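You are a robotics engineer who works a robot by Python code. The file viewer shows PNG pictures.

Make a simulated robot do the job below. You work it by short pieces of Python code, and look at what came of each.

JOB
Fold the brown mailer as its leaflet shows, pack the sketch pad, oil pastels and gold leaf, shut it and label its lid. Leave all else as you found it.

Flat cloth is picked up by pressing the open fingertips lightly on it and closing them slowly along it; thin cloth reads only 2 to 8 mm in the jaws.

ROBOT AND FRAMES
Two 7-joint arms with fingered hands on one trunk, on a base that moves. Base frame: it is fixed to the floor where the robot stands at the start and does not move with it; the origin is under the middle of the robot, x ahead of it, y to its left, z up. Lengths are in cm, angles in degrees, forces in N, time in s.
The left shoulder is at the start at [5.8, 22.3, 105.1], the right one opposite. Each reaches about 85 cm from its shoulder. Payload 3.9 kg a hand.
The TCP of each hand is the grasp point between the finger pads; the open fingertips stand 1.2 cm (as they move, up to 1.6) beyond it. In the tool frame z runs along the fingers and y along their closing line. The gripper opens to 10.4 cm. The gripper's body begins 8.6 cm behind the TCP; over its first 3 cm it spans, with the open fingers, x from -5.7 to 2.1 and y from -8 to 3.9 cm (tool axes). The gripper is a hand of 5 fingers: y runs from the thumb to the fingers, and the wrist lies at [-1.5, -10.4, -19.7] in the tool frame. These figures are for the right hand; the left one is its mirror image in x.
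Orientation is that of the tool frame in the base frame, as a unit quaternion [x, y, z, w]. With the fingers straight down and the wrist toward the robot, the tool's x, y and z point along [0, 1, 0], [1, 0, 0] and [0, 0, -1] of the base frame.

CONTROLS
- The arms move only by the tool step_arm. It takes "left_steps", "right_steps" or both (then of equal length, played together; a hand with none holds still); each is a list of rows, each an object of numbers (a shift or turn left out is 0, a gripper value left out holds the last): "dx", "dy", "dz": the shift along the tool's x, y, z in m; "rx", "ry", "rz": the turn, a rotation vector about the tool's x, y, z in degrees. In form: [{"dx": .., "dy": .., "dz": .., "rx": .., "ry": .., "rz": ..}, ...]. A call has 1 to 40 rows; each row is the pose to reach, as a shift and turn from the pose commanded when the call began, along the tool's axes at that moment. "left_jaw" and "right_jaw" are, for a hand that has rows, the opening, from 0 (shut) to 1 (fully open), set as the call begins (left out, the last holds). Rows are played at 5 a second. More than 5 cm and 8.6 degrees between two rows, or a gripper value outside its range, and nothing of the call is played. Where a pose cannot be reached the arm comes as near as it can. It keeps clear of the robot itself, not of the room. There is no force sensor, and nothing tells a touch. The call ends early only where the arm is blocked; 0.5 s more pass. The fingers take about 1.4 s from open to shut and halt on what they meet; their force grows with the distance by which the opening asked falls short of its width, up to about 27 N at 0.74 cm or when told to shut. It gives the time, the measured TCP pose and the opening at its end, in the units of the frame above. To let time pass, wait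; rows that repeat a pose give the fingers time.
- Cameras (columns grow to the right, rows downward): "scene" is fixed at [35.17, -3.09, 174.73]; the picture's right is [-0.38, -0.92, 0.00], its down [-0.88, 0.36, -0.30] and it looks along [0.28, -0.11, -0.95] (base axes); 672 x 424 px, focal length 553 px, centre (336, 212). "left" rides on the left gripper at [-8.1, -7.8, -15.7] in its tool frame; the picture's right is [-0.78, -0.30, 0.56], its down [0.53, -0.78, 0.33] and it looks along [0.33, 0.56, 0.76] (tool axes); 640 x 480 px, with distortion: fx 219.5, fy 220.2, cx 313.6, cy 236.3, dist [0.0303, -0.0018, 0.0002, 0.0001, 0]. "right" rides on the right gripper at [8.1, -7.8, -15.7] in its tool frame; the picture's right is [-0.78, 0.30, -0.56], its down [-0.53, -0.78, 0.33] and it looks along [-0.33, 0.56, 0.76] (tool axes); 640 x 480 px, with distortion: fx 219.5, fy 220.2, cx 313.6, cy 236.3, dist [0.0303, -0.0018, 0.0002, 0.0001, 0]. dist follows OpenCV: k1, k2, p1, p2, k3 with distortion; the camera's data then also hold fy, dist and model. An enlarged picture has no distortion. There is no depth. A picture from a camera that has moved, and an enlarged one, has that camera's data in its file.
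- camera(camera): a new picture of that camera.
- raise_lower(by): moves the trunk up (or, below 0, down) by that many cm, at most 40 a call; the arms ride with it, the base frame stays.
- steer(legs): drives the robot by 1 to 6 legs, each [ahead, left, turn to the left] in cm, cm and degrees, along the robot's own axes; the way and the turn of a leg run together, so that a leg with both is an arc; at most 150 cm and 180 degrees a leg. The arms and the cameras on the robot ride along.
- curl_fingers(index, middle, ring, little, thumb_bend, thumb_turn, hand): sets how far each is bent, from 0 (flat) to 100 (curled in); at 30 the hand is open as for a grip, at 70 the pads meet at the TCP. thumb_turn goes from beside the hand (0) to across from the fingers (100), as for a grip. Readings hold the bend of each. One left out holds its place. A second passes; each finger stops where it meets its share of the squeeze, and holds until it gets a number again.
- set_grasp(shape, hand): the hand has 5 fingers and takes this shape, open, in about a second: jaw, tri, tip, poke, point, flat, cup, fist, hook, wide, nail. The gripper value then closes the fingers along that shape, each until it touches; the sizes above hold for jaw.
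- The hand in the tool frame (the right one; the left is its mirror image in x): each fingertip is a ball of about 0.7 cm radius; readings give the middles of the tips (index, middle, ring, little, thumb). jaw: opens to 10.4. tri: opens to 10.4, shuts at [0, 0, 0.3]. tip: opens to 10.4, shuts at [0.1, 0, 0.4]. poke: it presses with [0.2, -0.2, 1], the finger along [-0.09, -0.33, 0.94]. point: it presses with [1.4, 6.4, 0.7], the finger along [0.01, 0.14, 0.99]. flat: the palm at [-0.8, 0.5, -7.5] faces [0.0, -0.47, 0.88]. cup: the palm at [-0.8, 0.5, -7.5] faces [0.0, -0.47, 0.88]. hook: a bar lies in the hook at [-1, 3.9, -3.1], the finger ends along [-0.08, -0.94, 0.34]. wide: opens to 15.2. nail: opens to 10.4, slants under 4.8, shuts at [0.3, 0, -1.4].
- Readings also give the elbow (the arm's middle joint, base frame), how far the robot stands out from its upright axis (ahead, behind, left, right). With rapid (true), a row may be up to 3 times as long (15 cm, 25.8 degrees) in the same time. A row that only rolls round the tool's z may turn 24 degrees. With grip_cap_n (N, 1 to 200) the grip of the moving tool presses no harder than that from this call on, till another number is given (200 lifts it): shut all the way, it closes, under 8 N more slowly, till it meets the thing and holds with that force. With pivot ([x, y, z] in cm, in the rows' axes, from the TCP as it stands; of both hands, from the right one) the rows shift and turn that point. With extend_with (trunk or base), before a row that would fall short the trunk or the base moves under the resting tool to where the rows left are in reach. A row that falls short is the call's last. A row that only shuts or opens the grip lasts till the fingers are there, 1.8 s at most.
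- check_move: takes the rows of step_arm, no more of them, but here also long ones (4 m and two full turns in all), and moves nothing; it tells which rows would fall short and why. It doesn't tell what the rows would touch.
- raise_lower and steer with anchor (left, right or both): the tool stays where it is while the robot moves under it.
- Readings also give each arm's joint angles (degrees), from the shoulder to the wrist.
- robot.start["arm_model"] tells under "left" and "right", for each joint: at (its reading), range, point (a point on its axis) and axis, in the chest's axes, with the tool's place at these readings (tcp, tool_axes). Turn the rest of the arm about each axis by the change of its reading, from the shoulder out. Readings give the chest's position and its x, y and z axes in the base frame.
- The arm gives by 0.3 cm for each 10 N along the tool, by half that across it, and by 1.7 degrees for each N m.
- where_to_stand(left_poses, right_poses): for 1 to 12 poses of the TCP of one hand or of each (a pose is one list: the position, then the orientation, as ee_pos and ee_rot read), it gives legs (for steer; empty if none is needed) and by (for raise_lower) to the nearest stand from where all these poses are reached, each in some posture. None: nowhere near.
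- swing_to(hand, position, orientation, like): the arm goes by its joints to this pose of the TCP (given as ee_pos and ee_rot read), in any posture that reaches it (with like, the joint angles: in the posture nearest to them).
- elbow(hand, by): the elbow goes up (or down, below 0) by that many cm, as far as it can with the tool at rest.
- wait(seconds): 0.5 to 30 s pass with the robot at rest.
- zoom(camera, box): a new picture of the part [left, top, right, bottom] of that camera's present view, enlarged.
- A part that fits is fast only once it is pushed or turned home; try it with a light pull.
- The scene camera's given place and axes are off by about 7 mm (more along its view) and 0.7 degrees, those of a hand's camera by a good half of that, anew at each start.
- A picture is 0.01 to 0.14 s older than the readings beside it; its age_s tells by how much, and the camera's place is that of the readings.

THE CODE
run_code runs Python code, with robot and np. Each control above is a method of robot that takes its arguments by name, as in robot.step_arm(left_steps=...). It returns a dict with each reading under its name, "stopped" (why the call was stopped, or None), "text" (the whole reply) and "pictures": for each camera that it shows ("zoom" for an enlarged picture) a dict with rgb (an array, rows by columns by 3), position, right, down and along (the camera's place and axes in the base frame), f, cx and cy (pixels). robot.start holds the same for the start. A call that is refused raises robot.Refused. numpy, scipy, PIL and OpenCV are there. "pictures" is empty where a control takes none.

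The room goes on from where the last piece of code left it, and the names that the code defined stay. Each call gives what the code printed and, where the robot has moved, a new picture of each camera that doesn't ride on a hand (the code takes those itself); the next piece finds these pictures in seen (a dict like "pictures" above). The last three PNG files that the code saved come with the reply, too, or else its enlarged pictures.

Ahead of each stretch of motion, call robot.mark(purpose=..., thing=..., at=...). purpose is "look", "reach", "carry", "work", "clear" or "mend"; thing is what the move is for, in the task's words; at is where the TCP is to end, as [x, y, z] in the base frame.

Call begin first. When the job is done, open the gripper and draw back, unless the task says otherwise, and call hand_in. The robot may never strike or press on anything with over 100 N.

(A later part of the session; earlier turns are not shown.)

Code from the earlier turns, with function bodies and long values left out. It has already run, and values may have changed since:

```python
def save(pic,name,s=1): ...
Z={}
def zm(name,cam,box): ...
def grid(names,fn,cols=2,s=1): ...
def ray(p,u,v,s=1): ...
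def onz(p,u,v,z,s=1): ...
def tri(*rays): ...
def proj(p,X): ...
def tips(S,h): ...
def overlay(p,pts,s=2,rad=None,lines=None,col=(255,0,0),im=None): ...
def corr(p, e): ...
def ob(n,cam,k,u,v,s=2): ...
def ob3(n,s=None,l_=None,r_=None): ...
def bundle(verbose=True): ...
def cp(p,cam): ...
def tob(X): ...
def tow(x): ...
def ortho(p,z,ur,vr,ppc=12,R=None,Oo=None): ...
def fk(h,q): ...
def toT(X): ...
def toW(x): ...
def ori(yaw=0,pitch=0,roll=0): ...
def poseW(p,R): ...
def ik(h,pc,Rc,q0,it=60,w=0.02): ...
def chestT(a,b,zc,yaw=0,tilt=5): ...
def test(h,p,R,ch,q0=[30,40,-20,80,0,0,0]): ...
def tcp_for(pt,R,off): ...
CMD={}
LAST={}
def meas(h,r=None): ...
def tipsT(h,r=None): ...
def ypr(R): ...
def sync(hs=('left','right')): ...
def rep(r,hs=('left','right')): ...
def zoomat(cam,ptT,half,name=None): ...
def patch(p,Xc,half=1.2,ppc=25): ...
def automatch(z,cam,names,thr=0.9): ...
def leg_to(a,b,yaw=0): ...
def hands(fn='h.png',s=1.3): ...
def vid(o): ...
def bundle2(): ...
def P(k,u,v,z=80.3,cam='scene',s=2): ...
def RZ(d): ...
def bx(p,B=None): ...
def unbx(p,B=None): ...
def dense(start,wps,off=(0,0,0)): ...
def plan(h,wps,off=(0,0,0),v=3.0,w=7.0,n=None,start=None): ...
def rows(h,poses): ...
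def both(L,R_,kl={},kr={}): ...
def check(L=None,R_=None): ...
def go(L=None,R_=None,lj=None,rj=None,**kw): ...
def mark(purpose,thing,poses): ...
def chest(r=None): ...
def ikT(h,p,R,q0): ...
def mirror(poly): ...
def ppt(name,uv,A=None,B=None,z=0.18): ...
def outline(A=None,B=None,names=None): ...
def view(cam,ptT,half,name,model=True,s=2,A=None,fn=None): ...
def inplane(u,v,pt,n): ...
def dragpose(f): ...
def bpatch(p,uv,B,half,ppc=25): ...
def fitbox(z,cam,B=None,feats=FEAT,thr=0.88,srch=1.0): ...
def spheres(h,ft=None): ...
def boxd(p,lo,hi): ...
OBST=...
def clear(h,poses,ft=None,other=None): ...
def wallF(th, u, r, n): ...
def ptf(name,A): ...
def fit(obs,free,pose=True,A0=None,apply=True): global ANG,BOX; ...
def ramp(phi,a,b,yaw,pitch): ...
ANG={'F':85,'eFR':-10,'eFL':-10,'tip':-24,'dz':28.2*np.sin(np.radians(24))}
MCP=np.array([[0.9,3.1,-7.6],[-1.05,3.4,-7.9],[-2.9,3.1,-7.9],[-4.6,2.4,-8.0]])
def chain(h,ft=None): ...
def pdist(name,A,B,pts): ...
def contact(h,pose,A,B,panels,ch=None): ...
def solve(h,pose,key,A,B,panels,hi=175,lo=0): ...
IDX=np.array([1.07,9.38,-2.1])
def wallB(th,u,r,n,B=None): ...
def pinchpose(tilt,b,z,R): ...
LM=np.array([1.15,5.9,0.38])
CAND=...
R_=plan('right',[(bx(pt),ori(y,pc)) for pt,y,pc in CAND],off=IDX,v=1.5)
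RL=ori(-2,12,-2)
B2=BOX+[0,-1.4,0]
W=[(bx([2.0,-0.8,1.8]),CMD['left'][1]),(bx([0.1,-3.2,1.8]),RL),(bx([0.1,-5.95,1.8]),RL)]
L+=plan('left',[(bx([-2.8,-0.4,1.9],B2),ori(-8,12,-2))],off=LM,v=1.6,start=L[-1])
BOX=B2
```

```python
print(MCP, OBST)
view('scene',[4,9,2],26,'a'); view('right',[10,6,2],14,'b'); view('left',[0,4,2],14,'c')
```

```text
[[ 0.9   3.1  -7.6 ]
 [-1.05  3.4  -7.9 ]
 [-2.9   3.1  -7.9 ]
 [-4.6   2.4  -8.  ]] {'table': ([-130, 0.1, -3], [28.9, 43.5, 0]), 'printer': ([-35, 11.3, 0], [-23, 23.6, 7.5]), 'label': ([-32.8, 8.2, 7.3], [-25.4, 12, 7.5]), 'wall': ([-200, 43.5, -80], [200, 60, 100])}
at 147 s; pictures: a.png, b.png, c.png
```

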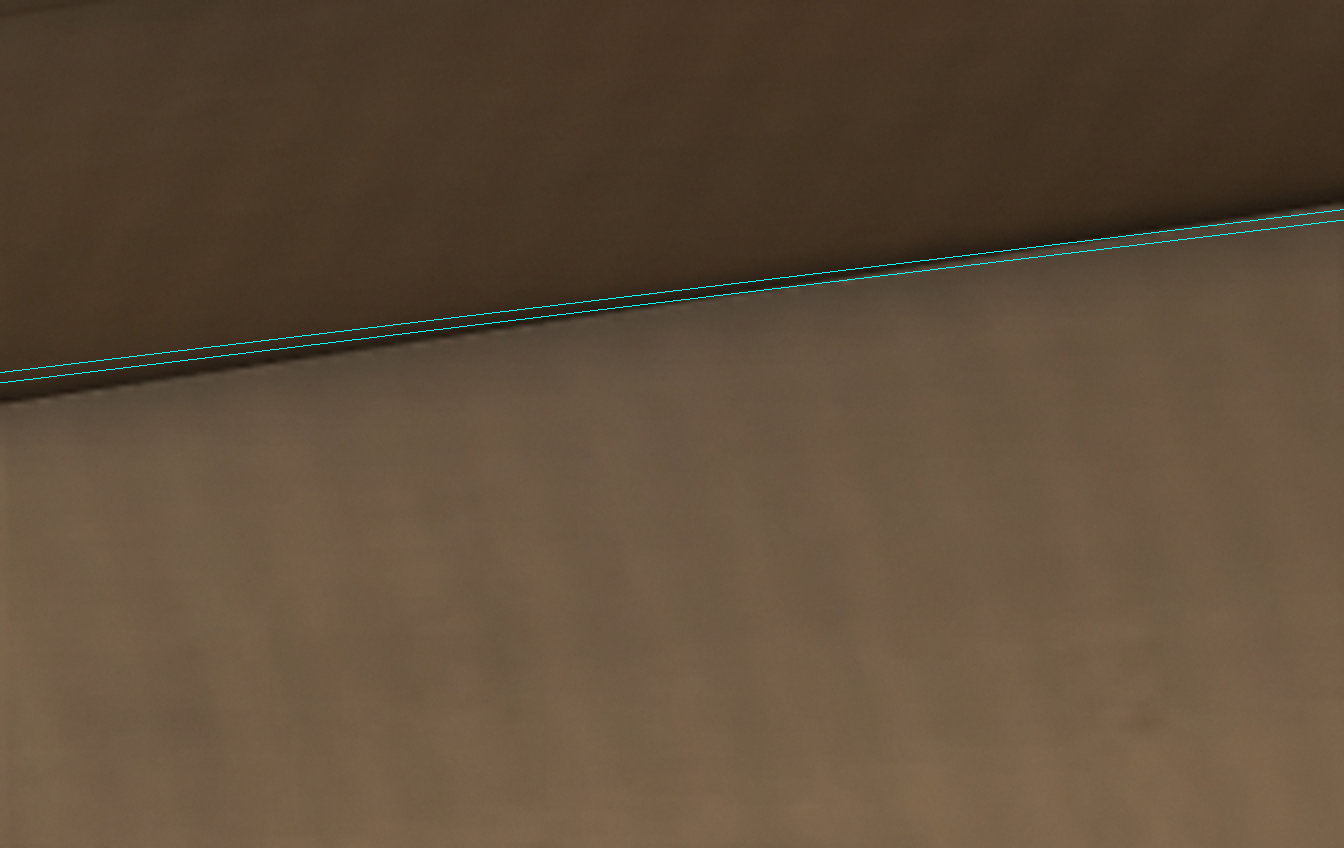

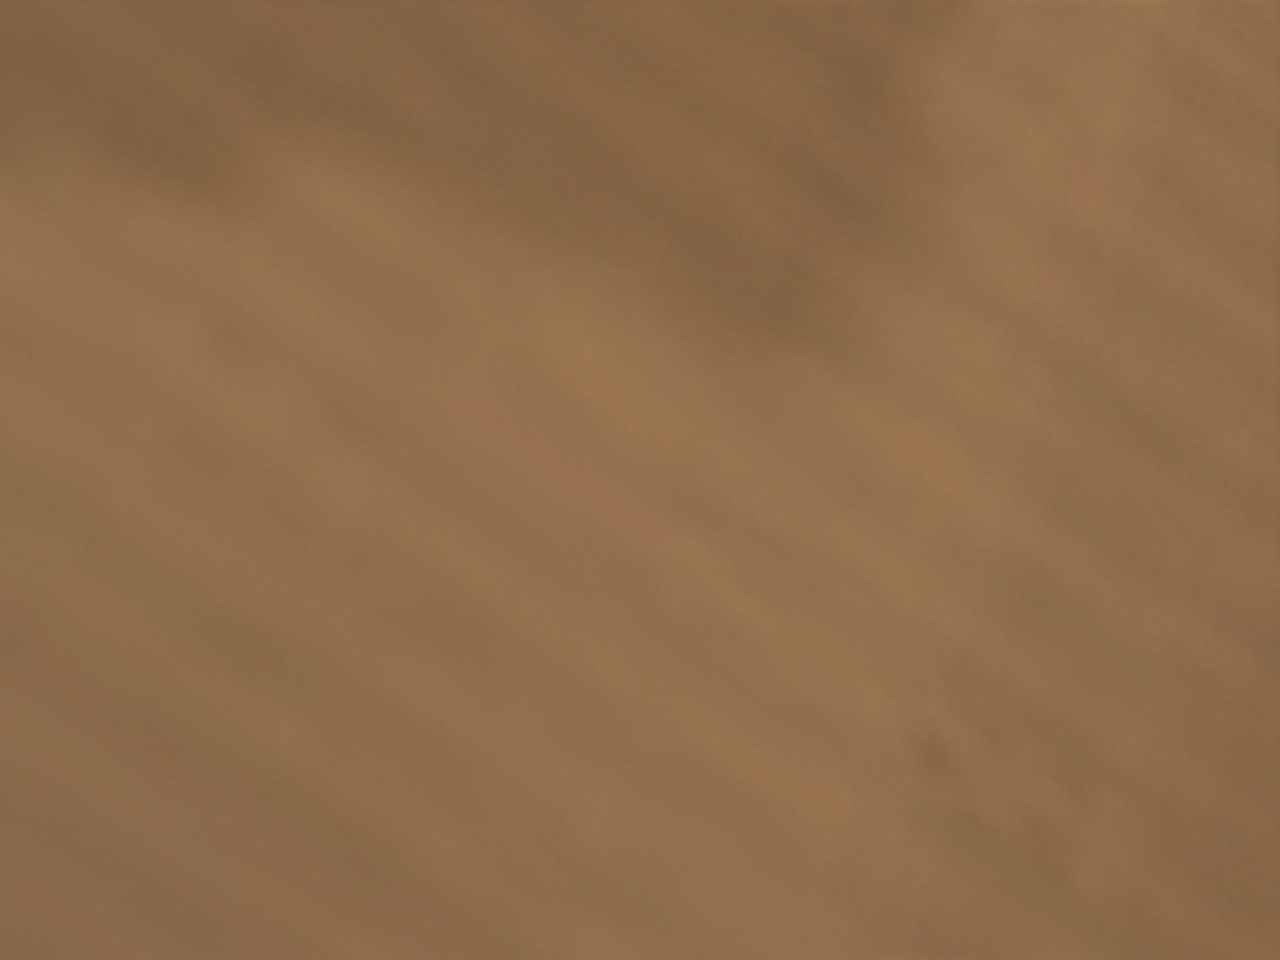

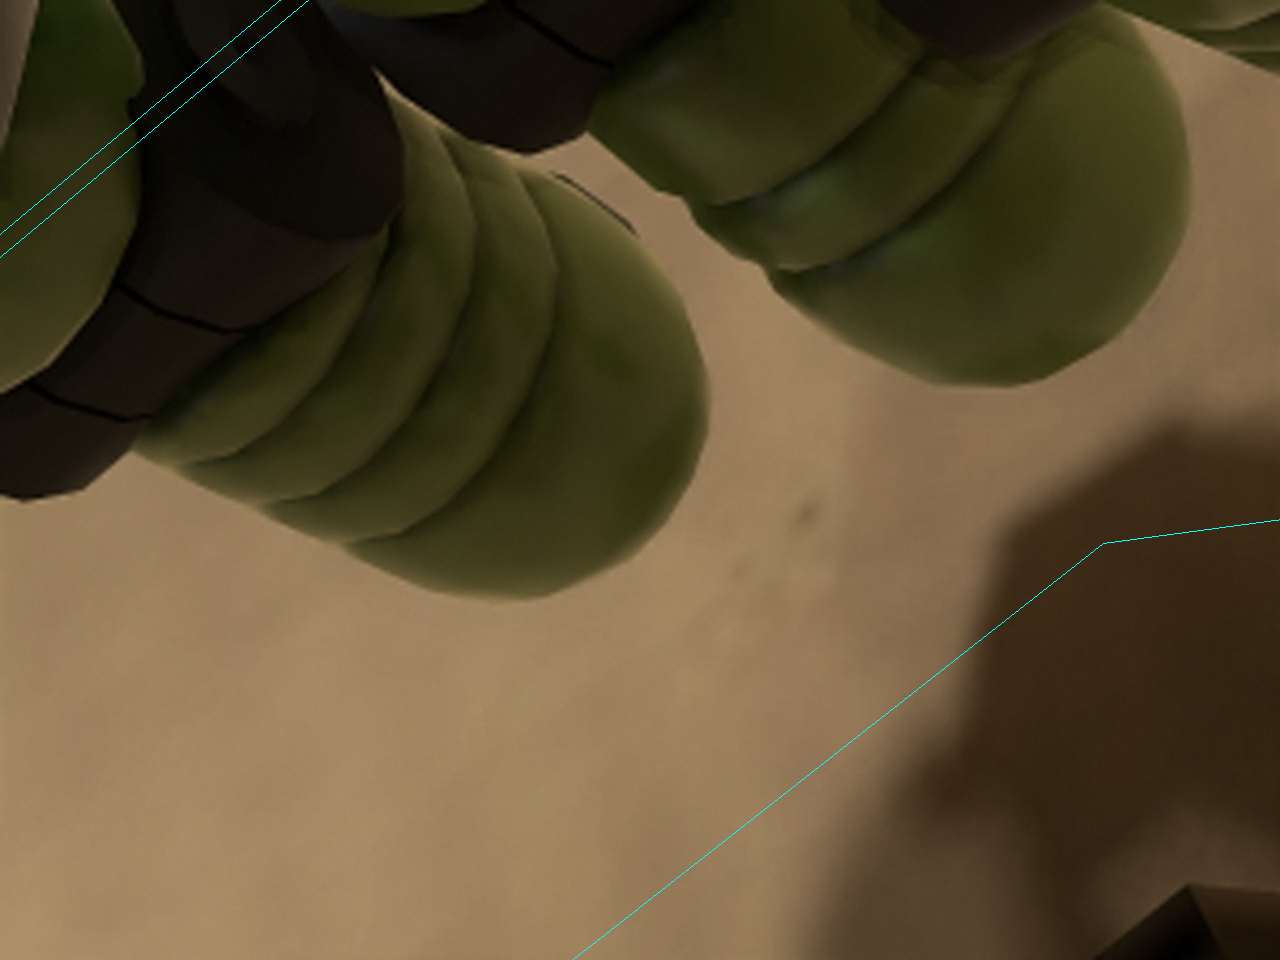

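```python
view('scene',[4,9,2],150,'a'); view('right',[10,6,2],130,'b'); view('left',[0,4,2],200,'c')
```

```text
at 152 s; pictures: a.png, b.png, c.png
```

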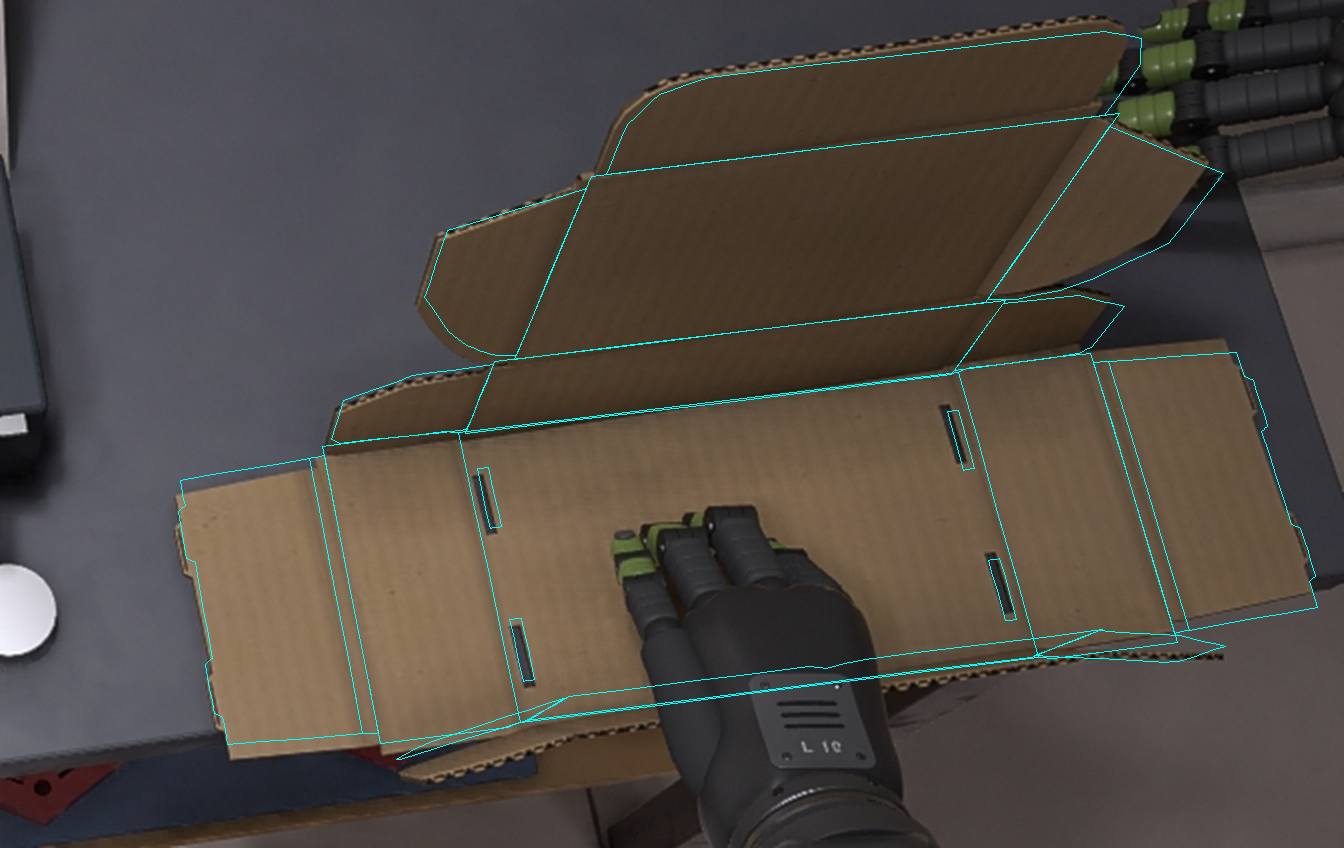

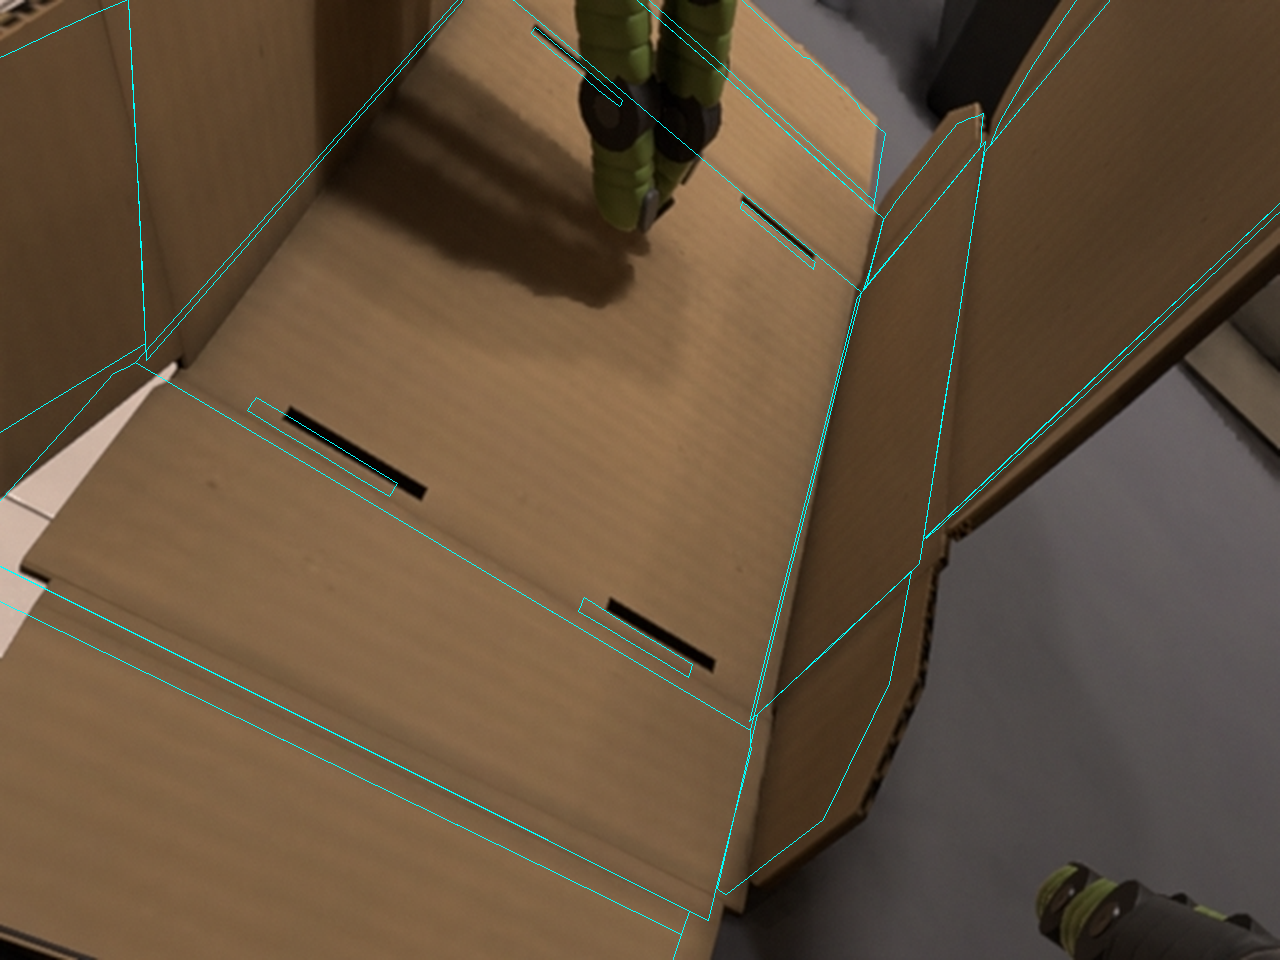

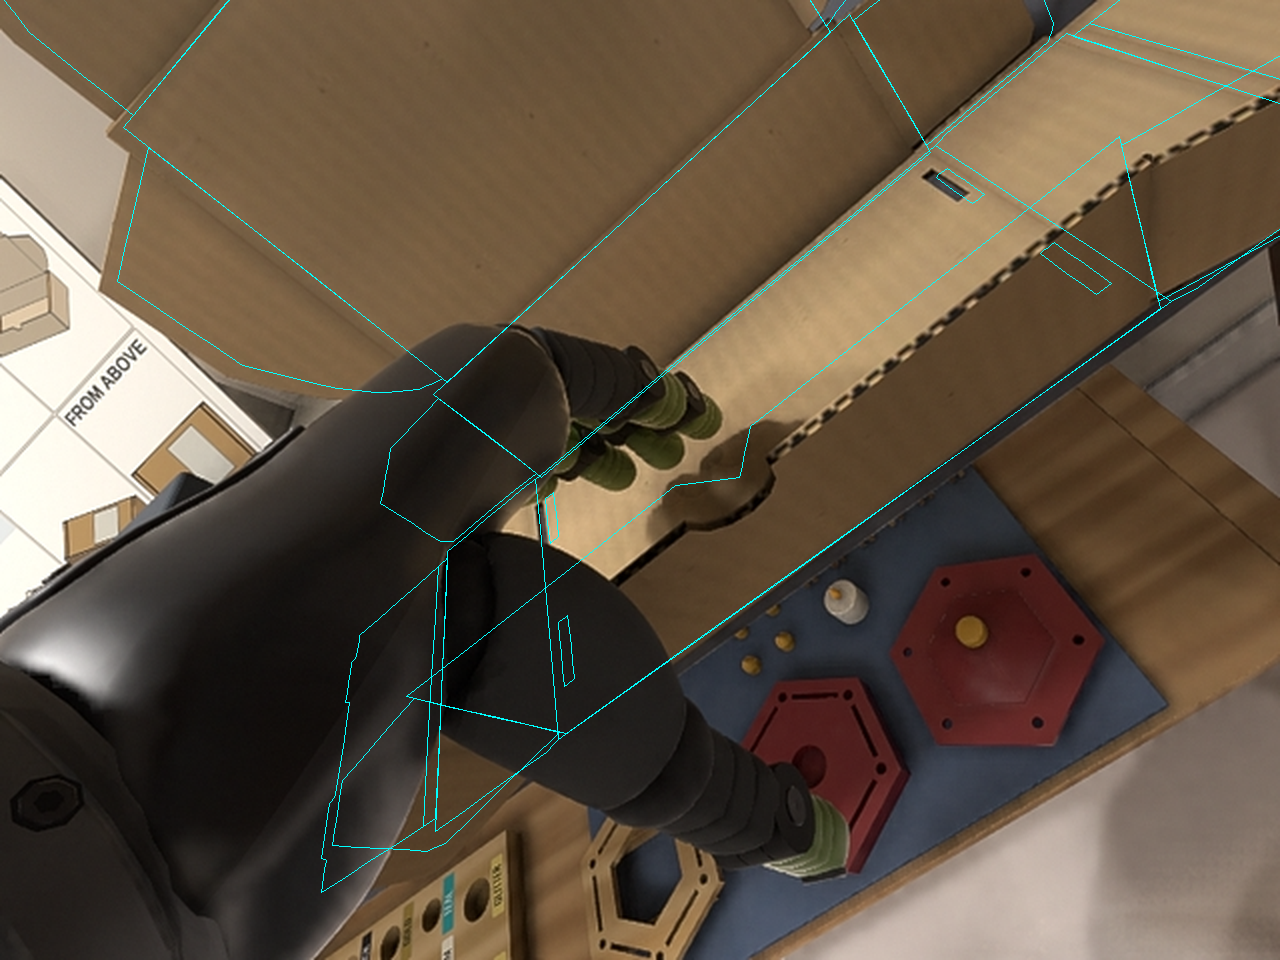

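```python
obs=[('a','scene','floor',(-9.46,4.46),483,472),('a','scene','floor',(-9.46,-4.46),535,685),('a','scene','floor',(9.46,4.46),939,406),('a','scene','floor',(9.92,-4.46),1012,613),
('a','scene','iR',(21.84,5.49),1226,339),('a','scene','iR',(21.84,-5.49),1310,593),('a','scene','iL',(-21.84,-5.49),231,759),('a','scene','iL',(-21.84,5.49),177,495),
('b','right','floor',(9.46,-4.46),290,407),('b','right','floor',(9.46,-1.92),427,488),('b','right','floor',(9.46,1.92),612,598),('b','right','floor',(9.46,4.46),716,661),
('c','left','F',(1.08,-11.57),771,459,0.09),('c','left','F',(-1.08,-11.57),686,522,0.09),('c','left','F',(10.1,-11.57),1152,158,0.09),
('a','scene','eFR',(15.66,-9.77),1223,657,0.09),('a','scene','eFL',(-15.66,-9.77),430,783,0.09),('a','scene','eBR',(15.66,9.77),1108,295,0.09),('b','right','eBR',(15.66,9.77),865,815,0.09),('a','scene','lid',(9.28,23.35),1099,103),('a','scene','wR',(13.82,21.05),1206,163),('a','scene','wL',(-13.82,21.05),439,237)]
fit(obs,['F','B','eFR','eFL','eBR','wR','wL'])
def redraw(name,cam,A=None,s=2):
    p=cp(Z[name],cam); ls=[L for L in outline(A) if ((L-p['position'])@p['along']).min()>1]
    overlay(p,None,s,lines=ls,col=(0,255,255)).save(name+'.png')
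redraw('a','scene');redraw('b','right');redraw('c','left')
```

```text
{'F': 74.36, 'B': 79.73, 'eFR': -11.26, 'eFL': -12.22, 'eBR': -0.82, 'wR': 21.21, 'wL': 1.06} [4.27 4.7  0.79] res [0.07 0.03 0.09 0.08 0.13 0.1  0.06 0.11 0.22 0.19 0.22 0.16 0.03 0.13 0.06 0.01 0.28 0.09 0.21 0.09 0.04 0.1 ]
at 152 s; pictures: a.png, b.png, c.png
```

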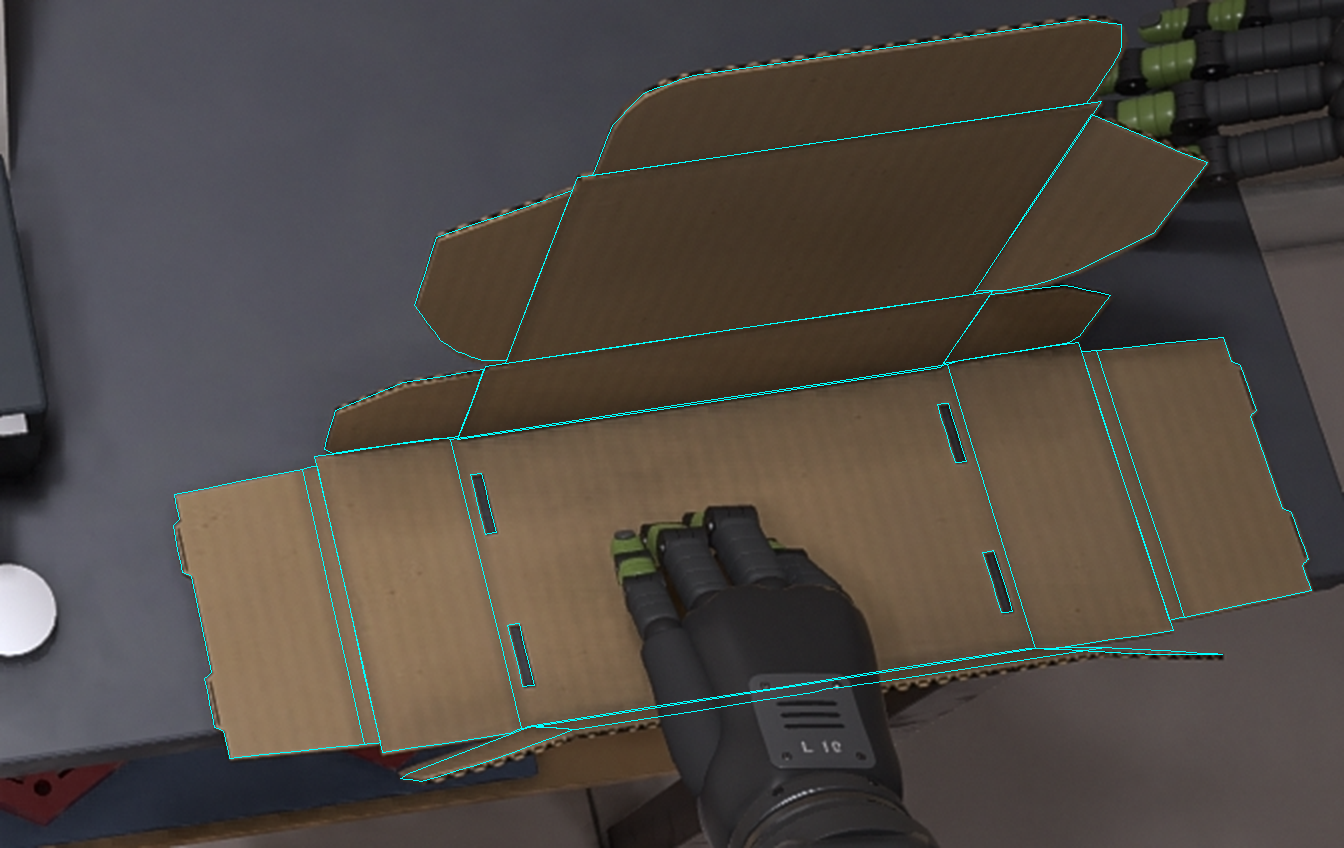

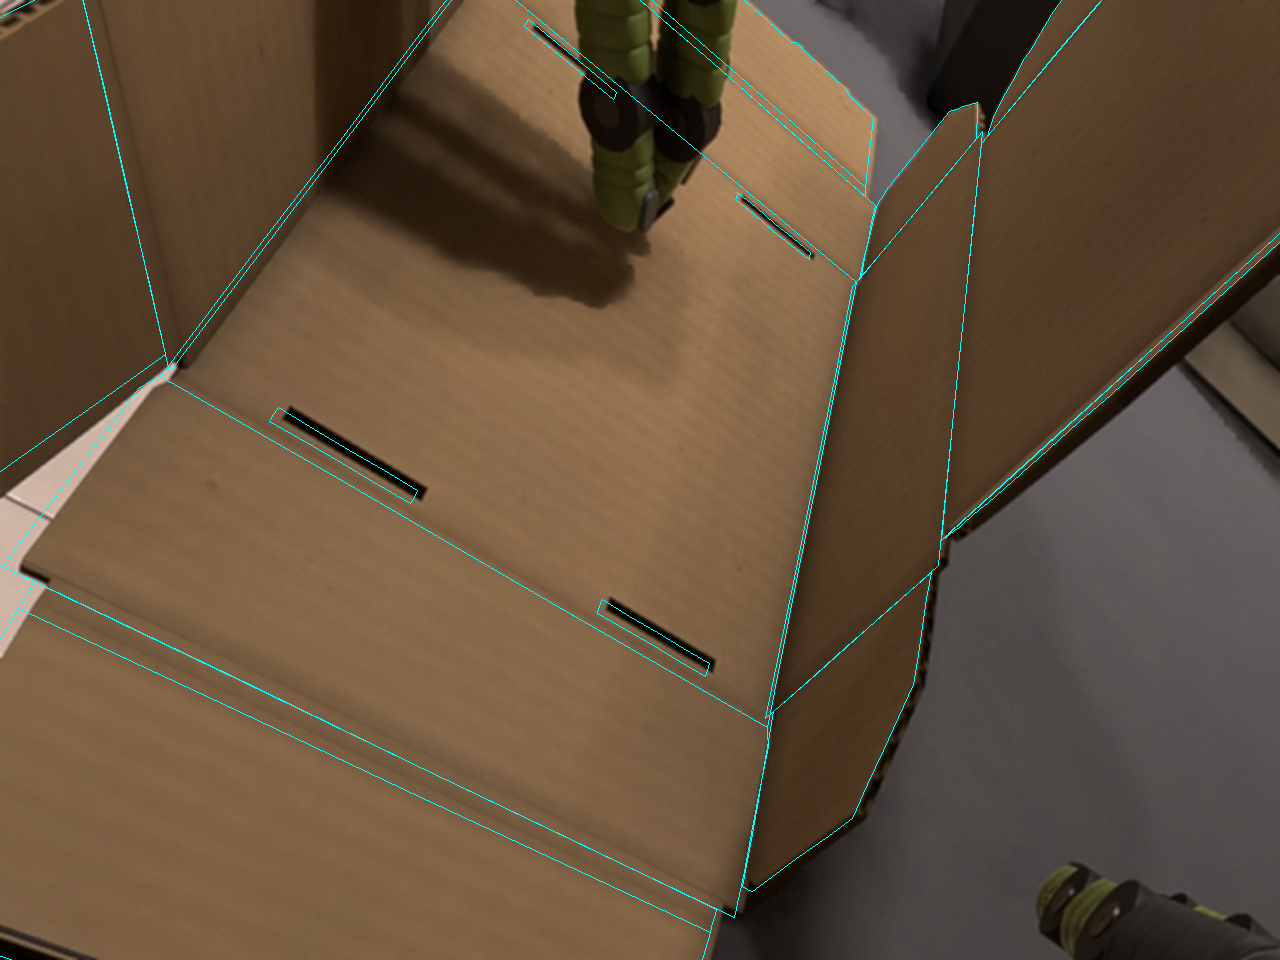

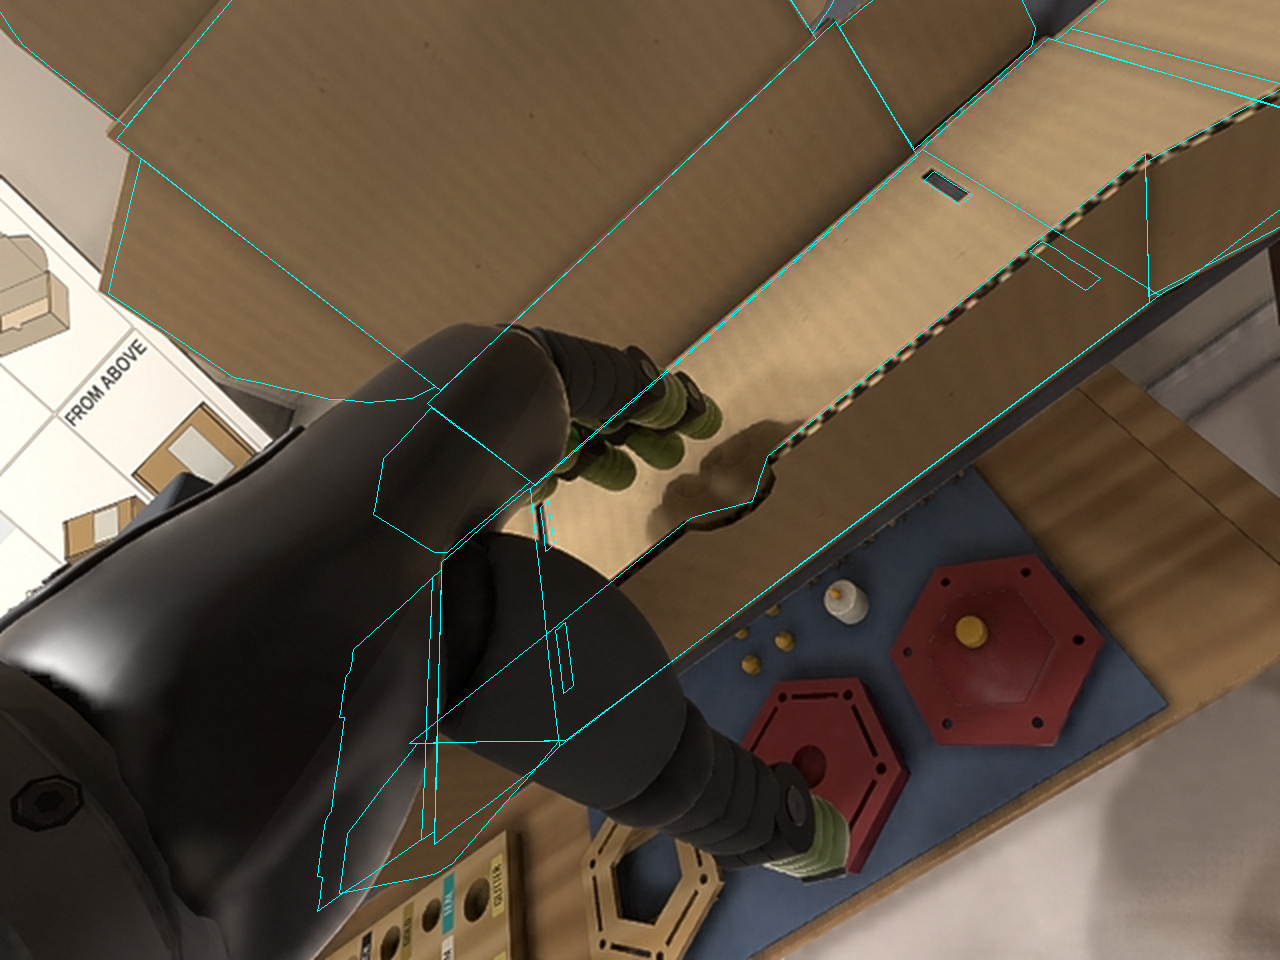

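```python
robot.mark(purpose='reach',thing='rear right ear of the mailer',at=[round(float(x),1) for x in toW(CMD['right'][0])])
r=robot.curl_fingers(hand='right',index=0,middle=100,ring=100,little=100,thumb_bend=90,thumb_turn=25)
rep(r); print(r['right_fingertips']); print([ (k,v) for k,v in r.items() if 'bend' in k])
view('right',[22,14,2],300,'b')
```

```text
t 154.3
left [ 1.84 -1.78  1.19] [-7.9 11.7 -2. ] w 9.54 err [-0.13 -0.09  0.11] 0.4deg q [ 53.  20. -89. 119.   2. -93.  86.] elb [-32. -13.  16.]
right [29.35 14.84  2.08] [76.   2.3  0.1] w 6.68 err [-0.05 -0.04 -0.09] 0.4deg q [ 54.  39. -39.  58.  91. -81. -74.] elb [ 41. -17.  22.]
[[1.18, 9.59, -2.37], [-0.97, 0.97, 0.3], [-2.81, 0.52, -0.06], [-4.69, 0.36, -1.77], [5.66, 2.74, -3.42]]
[('left_bend', [31.0, 30.0, 30.0, 29.0, 34.0, 97.0]), ('right_bend', [0.0, 68.0, 71.0, 73.0, 94.0, 24.0])]
at 155 s; pictures: scene, b.png
```

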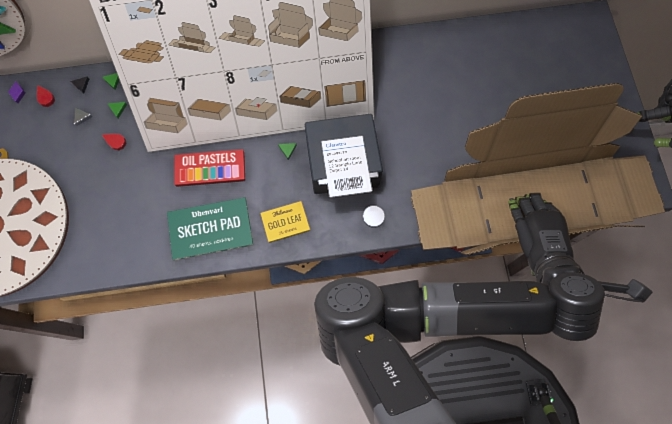

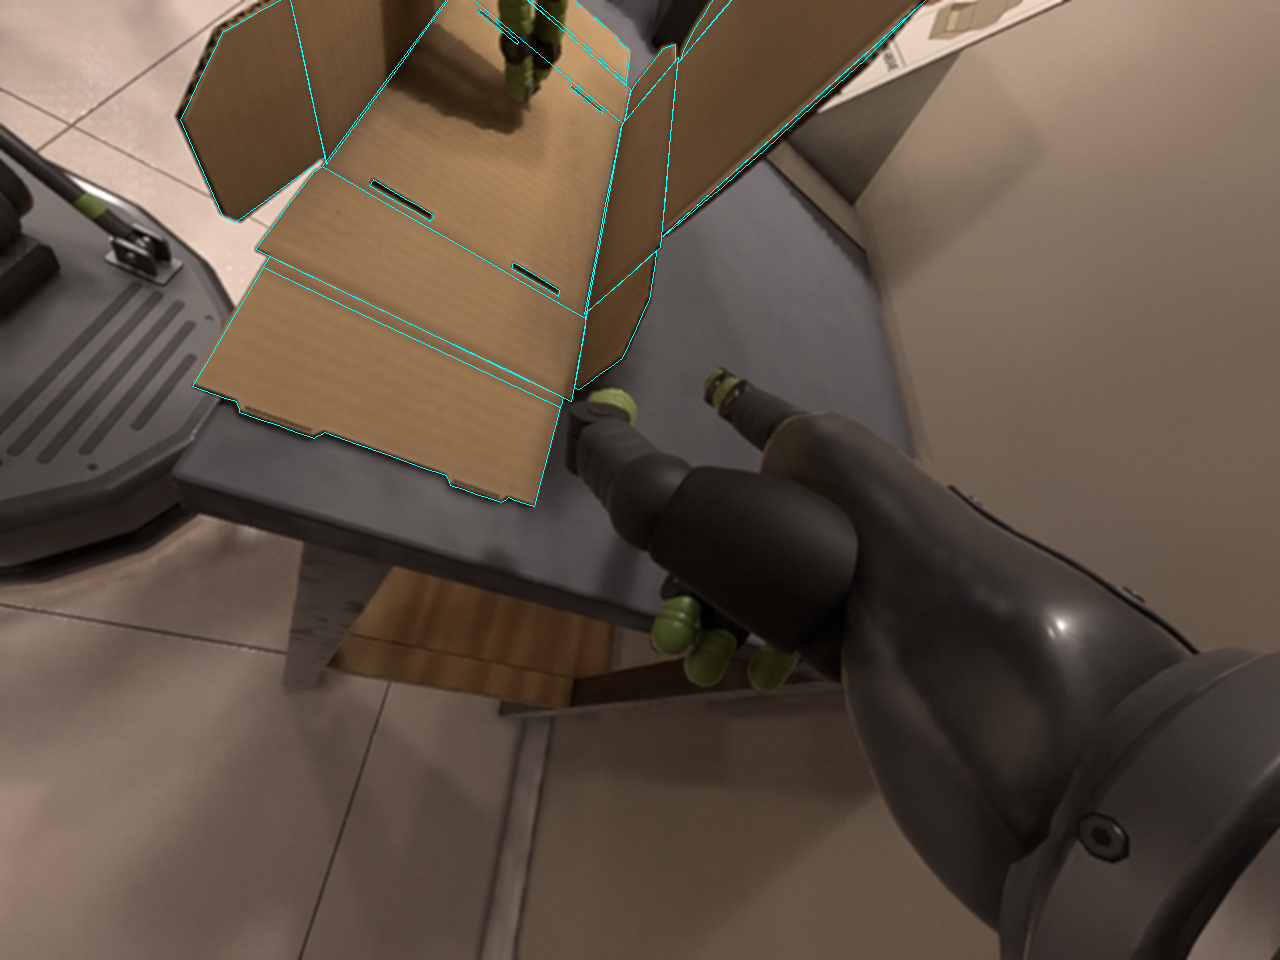

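```python
r=robot.camera(camera='right'); print(r.get('right_fingertips'),r.get('right_bend'))
if r.get('right_fingertips'): LAST['r']=r
```

```text
None None
at 157 s; pictures: none, as the robot has not moved
```

```python
IDX=np.array([1.18,9.59,-2.37])
def mir(h,p): return np.array(p,float)*np.array([1 if h=='right' else -1,1,1])
def seg(name,a,b,r0,r1,step=0.35):
    a=np.array(a,float);b=np.array(b,float);Ln=np.linalg.norm(b-a)
    return [(name+'%.1f'%d,a+(b-a)*d/Ln,r0+(r1-r0)*d/Ln) for d in np.arange(0,Ln+0.01,step)]
def chain1(h):
    "index stretched, other fingers curled, thumb aside"
    out=[]; m=MCP[0]; Ln=np.linalg.norm(m-IDX)
    for d in np.arange(0,Ln,0.35): out.append(('I%.1f'%d,IDX+(m-IDX)*d/Ln,np.interp(d,[0,1,1.7,4.2,9],[0.72,0.75,0.88,0.98,1.15])))
    for i in (1,2,3):
        m=MCP[i]; p=m+[0,-1.0,5.0 if i<3 else 4.0]; q=p+[0,-2.6,0.6]
        out+=seg('IMRL'[i]+'p',m,p,1.15,0.95)+seg('IMRL'[i]+'m',p,q,0.95,0.8)
    out+=seg('Ta',[5.5,3.0,-3.6],[5.2,0.8,-6.0],0.8,1.05)+seg('Tb',[5.2,0.8,-6.0],[1.5,-3.0,-9.5],1.1,2.1)
    out+=[('palm',np.array([-1.5,-1.5,-10]),2.8),('cam',np.array([8.5,-8.6,-16.8]),2.6)]
    return [(n,mir(h,c),r) for n,c,r in out]
def earpt(e,phi,r,hh,n=0.72,A=None):
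    su=1 if e[2]=='R' else -1; sv=1 if e[1]=='B' else -1
    return ppt(e,[(su*(10.08+r),sv*(6.08+hh))],{**(A or ANG),e:phi},z=-n)[0]
ALLP=['F','B','lid','tuck','wR','wL','eFR','eFL','eBR','eBL','oR','iR','oL','iL','floor']
def audit(h,poses,ch,A=None,key=None,skip=(),B=None,step=1,hi=175,lo=-30):
    A=dict(A or ANG); B=BOX if B is None else B
    for k,p in enumerate(poses):
        if k%step and k!=len(poses)-1: continue
        s=''
        if key:
            for t in np.arange(hi,lo,-1.0):
                c=contact(h,p,{**A,key:t},B,[key],ch)
                if c[0]<=0: s='%s=%d by %s at %s'%(key,t,c[2],c[3]); break
        print(k,s,'|',contact(h,p,A,B,[q for q in ALLP if q!=key and q not in skip],ch)[:3])
ch=chain1('right')
by=BOX[2]
w=[(earpt('eBR',ph,r,2.7),ori(y+by,pt)) for ph,r,y,pt in [(-22,4.5,74,4),(0,4.4,74,4),(25,4.3,73,4),(50,4.25,72,5),(75,4.2,70,6),(100,4.1,66,7),(120,4.0,62,8),(140,3.9,60,8),(156,3.8,58,8)]]
PR=plan('right',w,off=IDX,v=1.3,w=5)
audit('right',PR,ch,key='eBR')
PL=plan('left',[(bx([-2.8,-0.4,0.35]),CMD['left'][1])],off=LM,n=4); PL+= [PL[-1]]*(len(PR)-4)
check(PL,PR); clear('right',PR,other=PL)
```

```text
0  | (4.38, 'iR', 'Ta0.0')
1 eBR=-27 by I0.3 at [16.  10.3 -0.4] | (3.41, 'iR', 'Ta0.0')
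2 eBR=-13 by I1.8 at [15.9 10.1 -0.8] | (2.51, 'iR', 'Ta0.0')
3 eBR=-1 by I2.1 at [15.9  9.9 -0.9] | (2.26, 'iR', 'Ta0.0')
4 eBR=10 by I1.8 at [15.8  9.7 -0.8] | (1.92, 'oR', 'I0.0')
5 eBR=22 by I1.8 at [15.8  9.7 -0.8] | (1.74, 'iR', 'Mm0.7')
6 eBR=38 by I0.0 at [14.3  8.8 -0.7] | (1.66, 'iR', 'Mm1.4')
7 eBR=56 by I0.0 at [14.2  8.8 -0.7] | (1.52, 'iR', 'Mm2.4')
8 eBR=74 by I0.0 at [14.3  8.8 -0.7] | (1.45, 'iR', 'Mm2.4')
9 eBR=91 by I0.0 at [14.1  8.8 -0.7] | (1.35, 'iR', 'Rm2.4')
10 eBR=109 by I0.0 at [14.1  8.8 -0.7] | (1.2, 'iR', 'Rm2.4')
11 eBR=127 by I0.0 at [14.   8.8 -0.7] | (1.03, 'iR', 'Rm2.4')
12 eBR=147 by I0.0 at [13.9  8.8 -0.7] | (0.88, 'iR', 'Rm2.4')
13 eBR=156 by I0.0 at [13.9  8.8 -0.7] | (0.8, 'iR', 'Rm2.4')
14 rows: every row is in reach
left fingertips at the last pose, as now bent (base frame): [[49.5, -46.2, 80.8], [50.2, -44.6, 80.5], [50.8, -43.0, 80.9], [50.9, -41.4, 82.7], [39.1, -41.2, 78.4]]
right fingertips at the last pose, as now bent (base frame): [[52.6, -55.3, 83.5], [46.5, -64.3, 85.2], [47.2, -65.7, 85.7], [48.1, -66.8, 86.1], [45.5, -58.0, 82.8]]
right {'table': (-1.6, 't1', 3)}
at 159 s; pictures: scene
```

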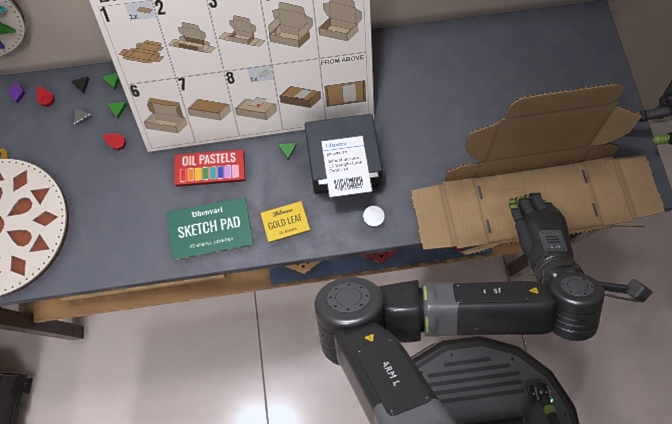

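```python
w=[(earpt('eBR',ph,r,2.8),ori(y+by,pt)) for ph,r,y,pt in [(-22,4.5,74,3),(0,4.4,74,3),(25,4.3,73,3),(50,4.25,72,4),(75,4.2,70,4),(100,4.1,66,4),(120,4.0,62,5),(140,3.9,59,5),(156,3.8,57,5)]]
PR=plan('right',w,off=IDX,v=1.0,w=5)
audit('right',PR,ch,key='eBR',step=4)
PL=plan('left',[(bx([-2.8,-0.4,0.35]),CMD['left'][1])],off=LM,n=2); PL+= [PL[-1]]*(len(PR)-2)
mark('work','rear right ear of the mailer',PR)
r=go(PL,PR); print(r['right_fingertips'],r['left_fingertips'])
view('scene',[8,7,2],110,'a',A={**ANG,'eBR':150}); view('right',bx([9,4,2]),130,'b',A={**ANG,'eBR':150})
```

```text
0  | (4.52, 'iR', 'Ta0.0')
4 eBR=-2 by I2.1 at [15.9 10.  -0.8] | (2.41, 'oR', 'I0.0')
8 eBR=40 by I0.0 at [14.2  8.9 -0.7] | (1.9, 'iR', 'Mm1.8')
12 eBR=93 by I0.0 at [14.1  8.9 -0.7] | (1.9, 'iR', 'Rm2.4')
16 eBR=149 by I0.0 at [13.9  8.9 -0.7] | (1.47, 'iR', 'Rm2.4')
17 eBR=156 by I0.0 at [13.9  8.9 -0.7] | (1.41, 'iR', 'Rm2.4')
t 164.5
left [ 1.73 -1.94  0.03] [-7.8 12.6 -2.1] w 9.56 err [-0.06 -0.24  0.5 ] 0.6deg q [ 51.  20. -90. 118.  -1. -91.  87.] elb [-32. -13.  16.]
right [19.73  5.03  0.09] [57.9  5.3  0.2] w 5.81 err [ 0.03 -0.08 -0.  ] 0.4deg q [ 31.  50. -38. 102.  76. -57. -31.] elb [ 46. -27.  18.]
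[[0.5, 9.0, -1.81], [-0.97, -0.66, -5.74], [-2.53, -1.03, -6.3], [-3.95, -1.06, -6.7], [4.2, 2.68, -2.79]] [[-0.54, 5.96, 0.2], [1.11, 5.97, 0.33], [2.81, 5.89, 0.0], [4.27, 5.81, -1.99], [0.06, -5.96, 0.12]]
at 167 s; pictures: scene, a.png, b.png
```

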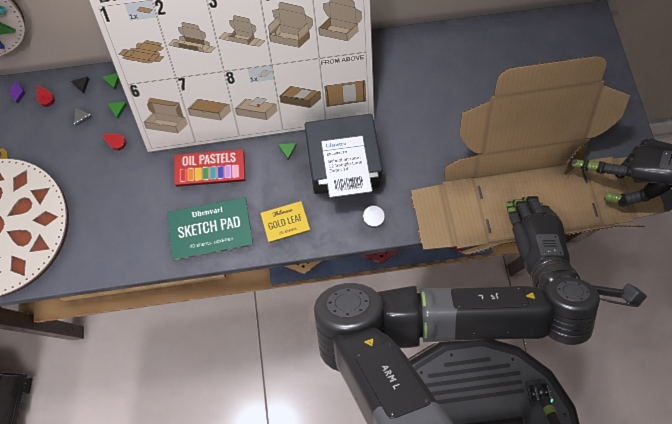

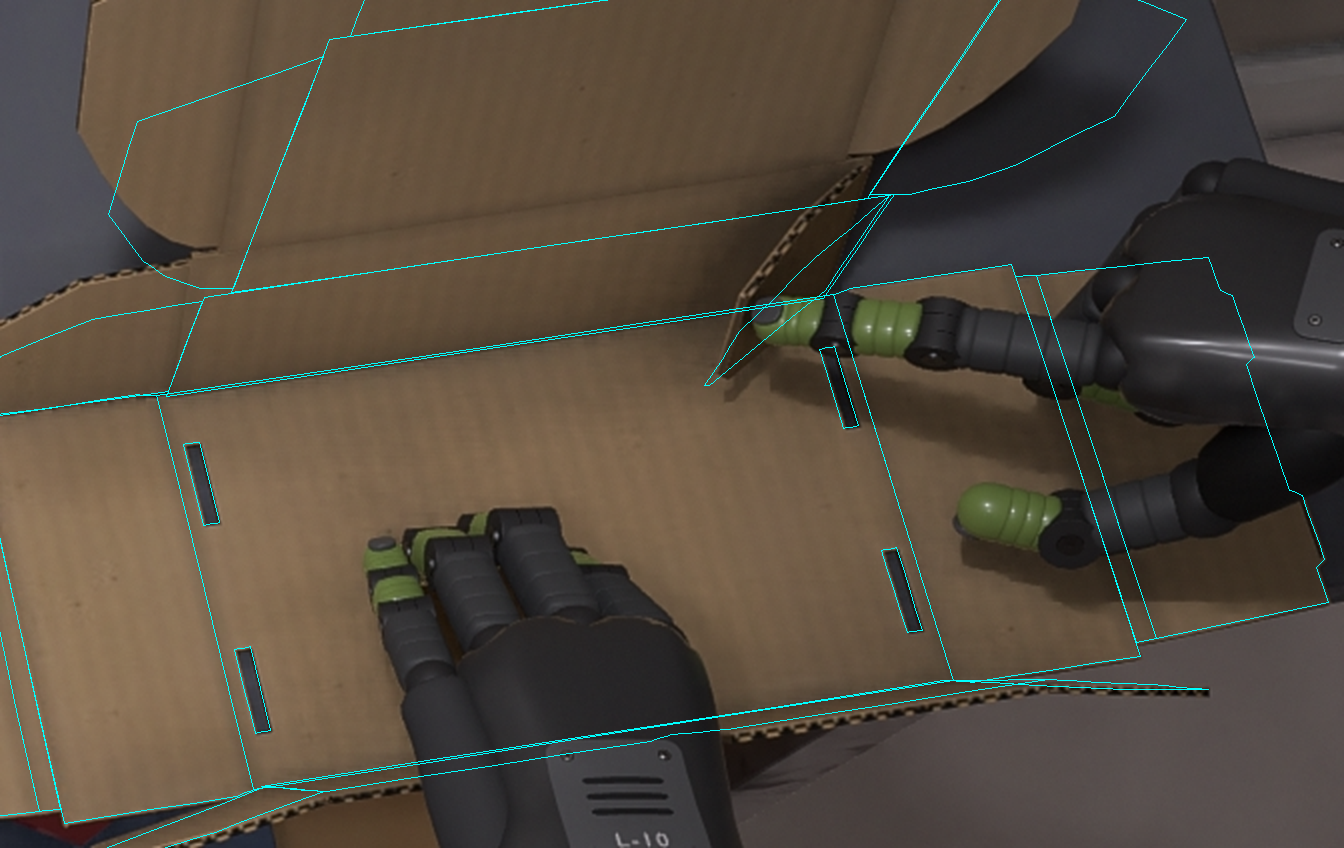

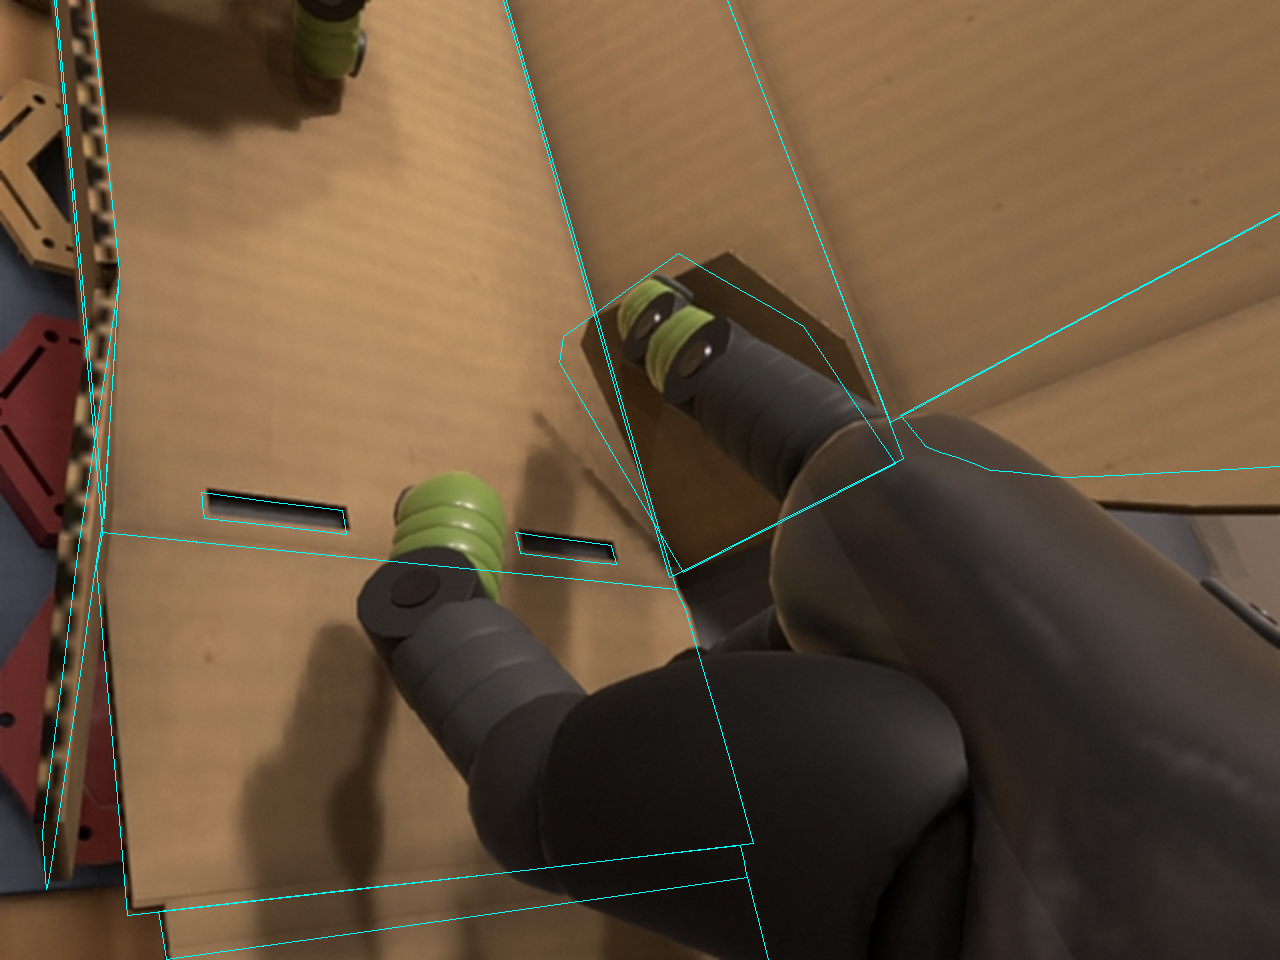

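```python
A0=dict(ANG); ANG={**ANG,'eBR':140,'B':68}
obs=[('a','scene','eBR',(10.08,11.36),870,160,0.09),('a','scene','eBR',(13.19,11.15),793,232,0.09),('a','scene','eBR',(15.66,9.77),738,305,0.09),('a','scene','lid',(9.28,11.8),850,156),('a','scene','lid',(-9.28,11.8),217,248),
('b','right','eBR',(15.66,9.77),728,252,0.0),('b','right','eBR',(13.19,11.15),845,342,0.0),('b','right','eBR',(15.27,6.38),581,343,0.0)]
fit(obs,['B','eBR'],pose=False); print(LAST['r']['right_bend'], unbx(tipsT('right')))
```

```text
{'B': 65.32, 'eBR': 149.26} [4.27 4.7  0.79] res [0.13 0.51 0.3  0.02 0.06 0.07 0.   0.15]
[7.0, 100.0, 100.0, 100.0, 96.0, 66.0] [[ 7.81  4.48  2.72]
 [16.99  0.31  5.74]
 [18.19  1.39  6.26]
 [19.02  2.55  6.65]
 [11.16 -2.09  3.13]]
at 167 s; pictures: none, as the robot has not moved
```

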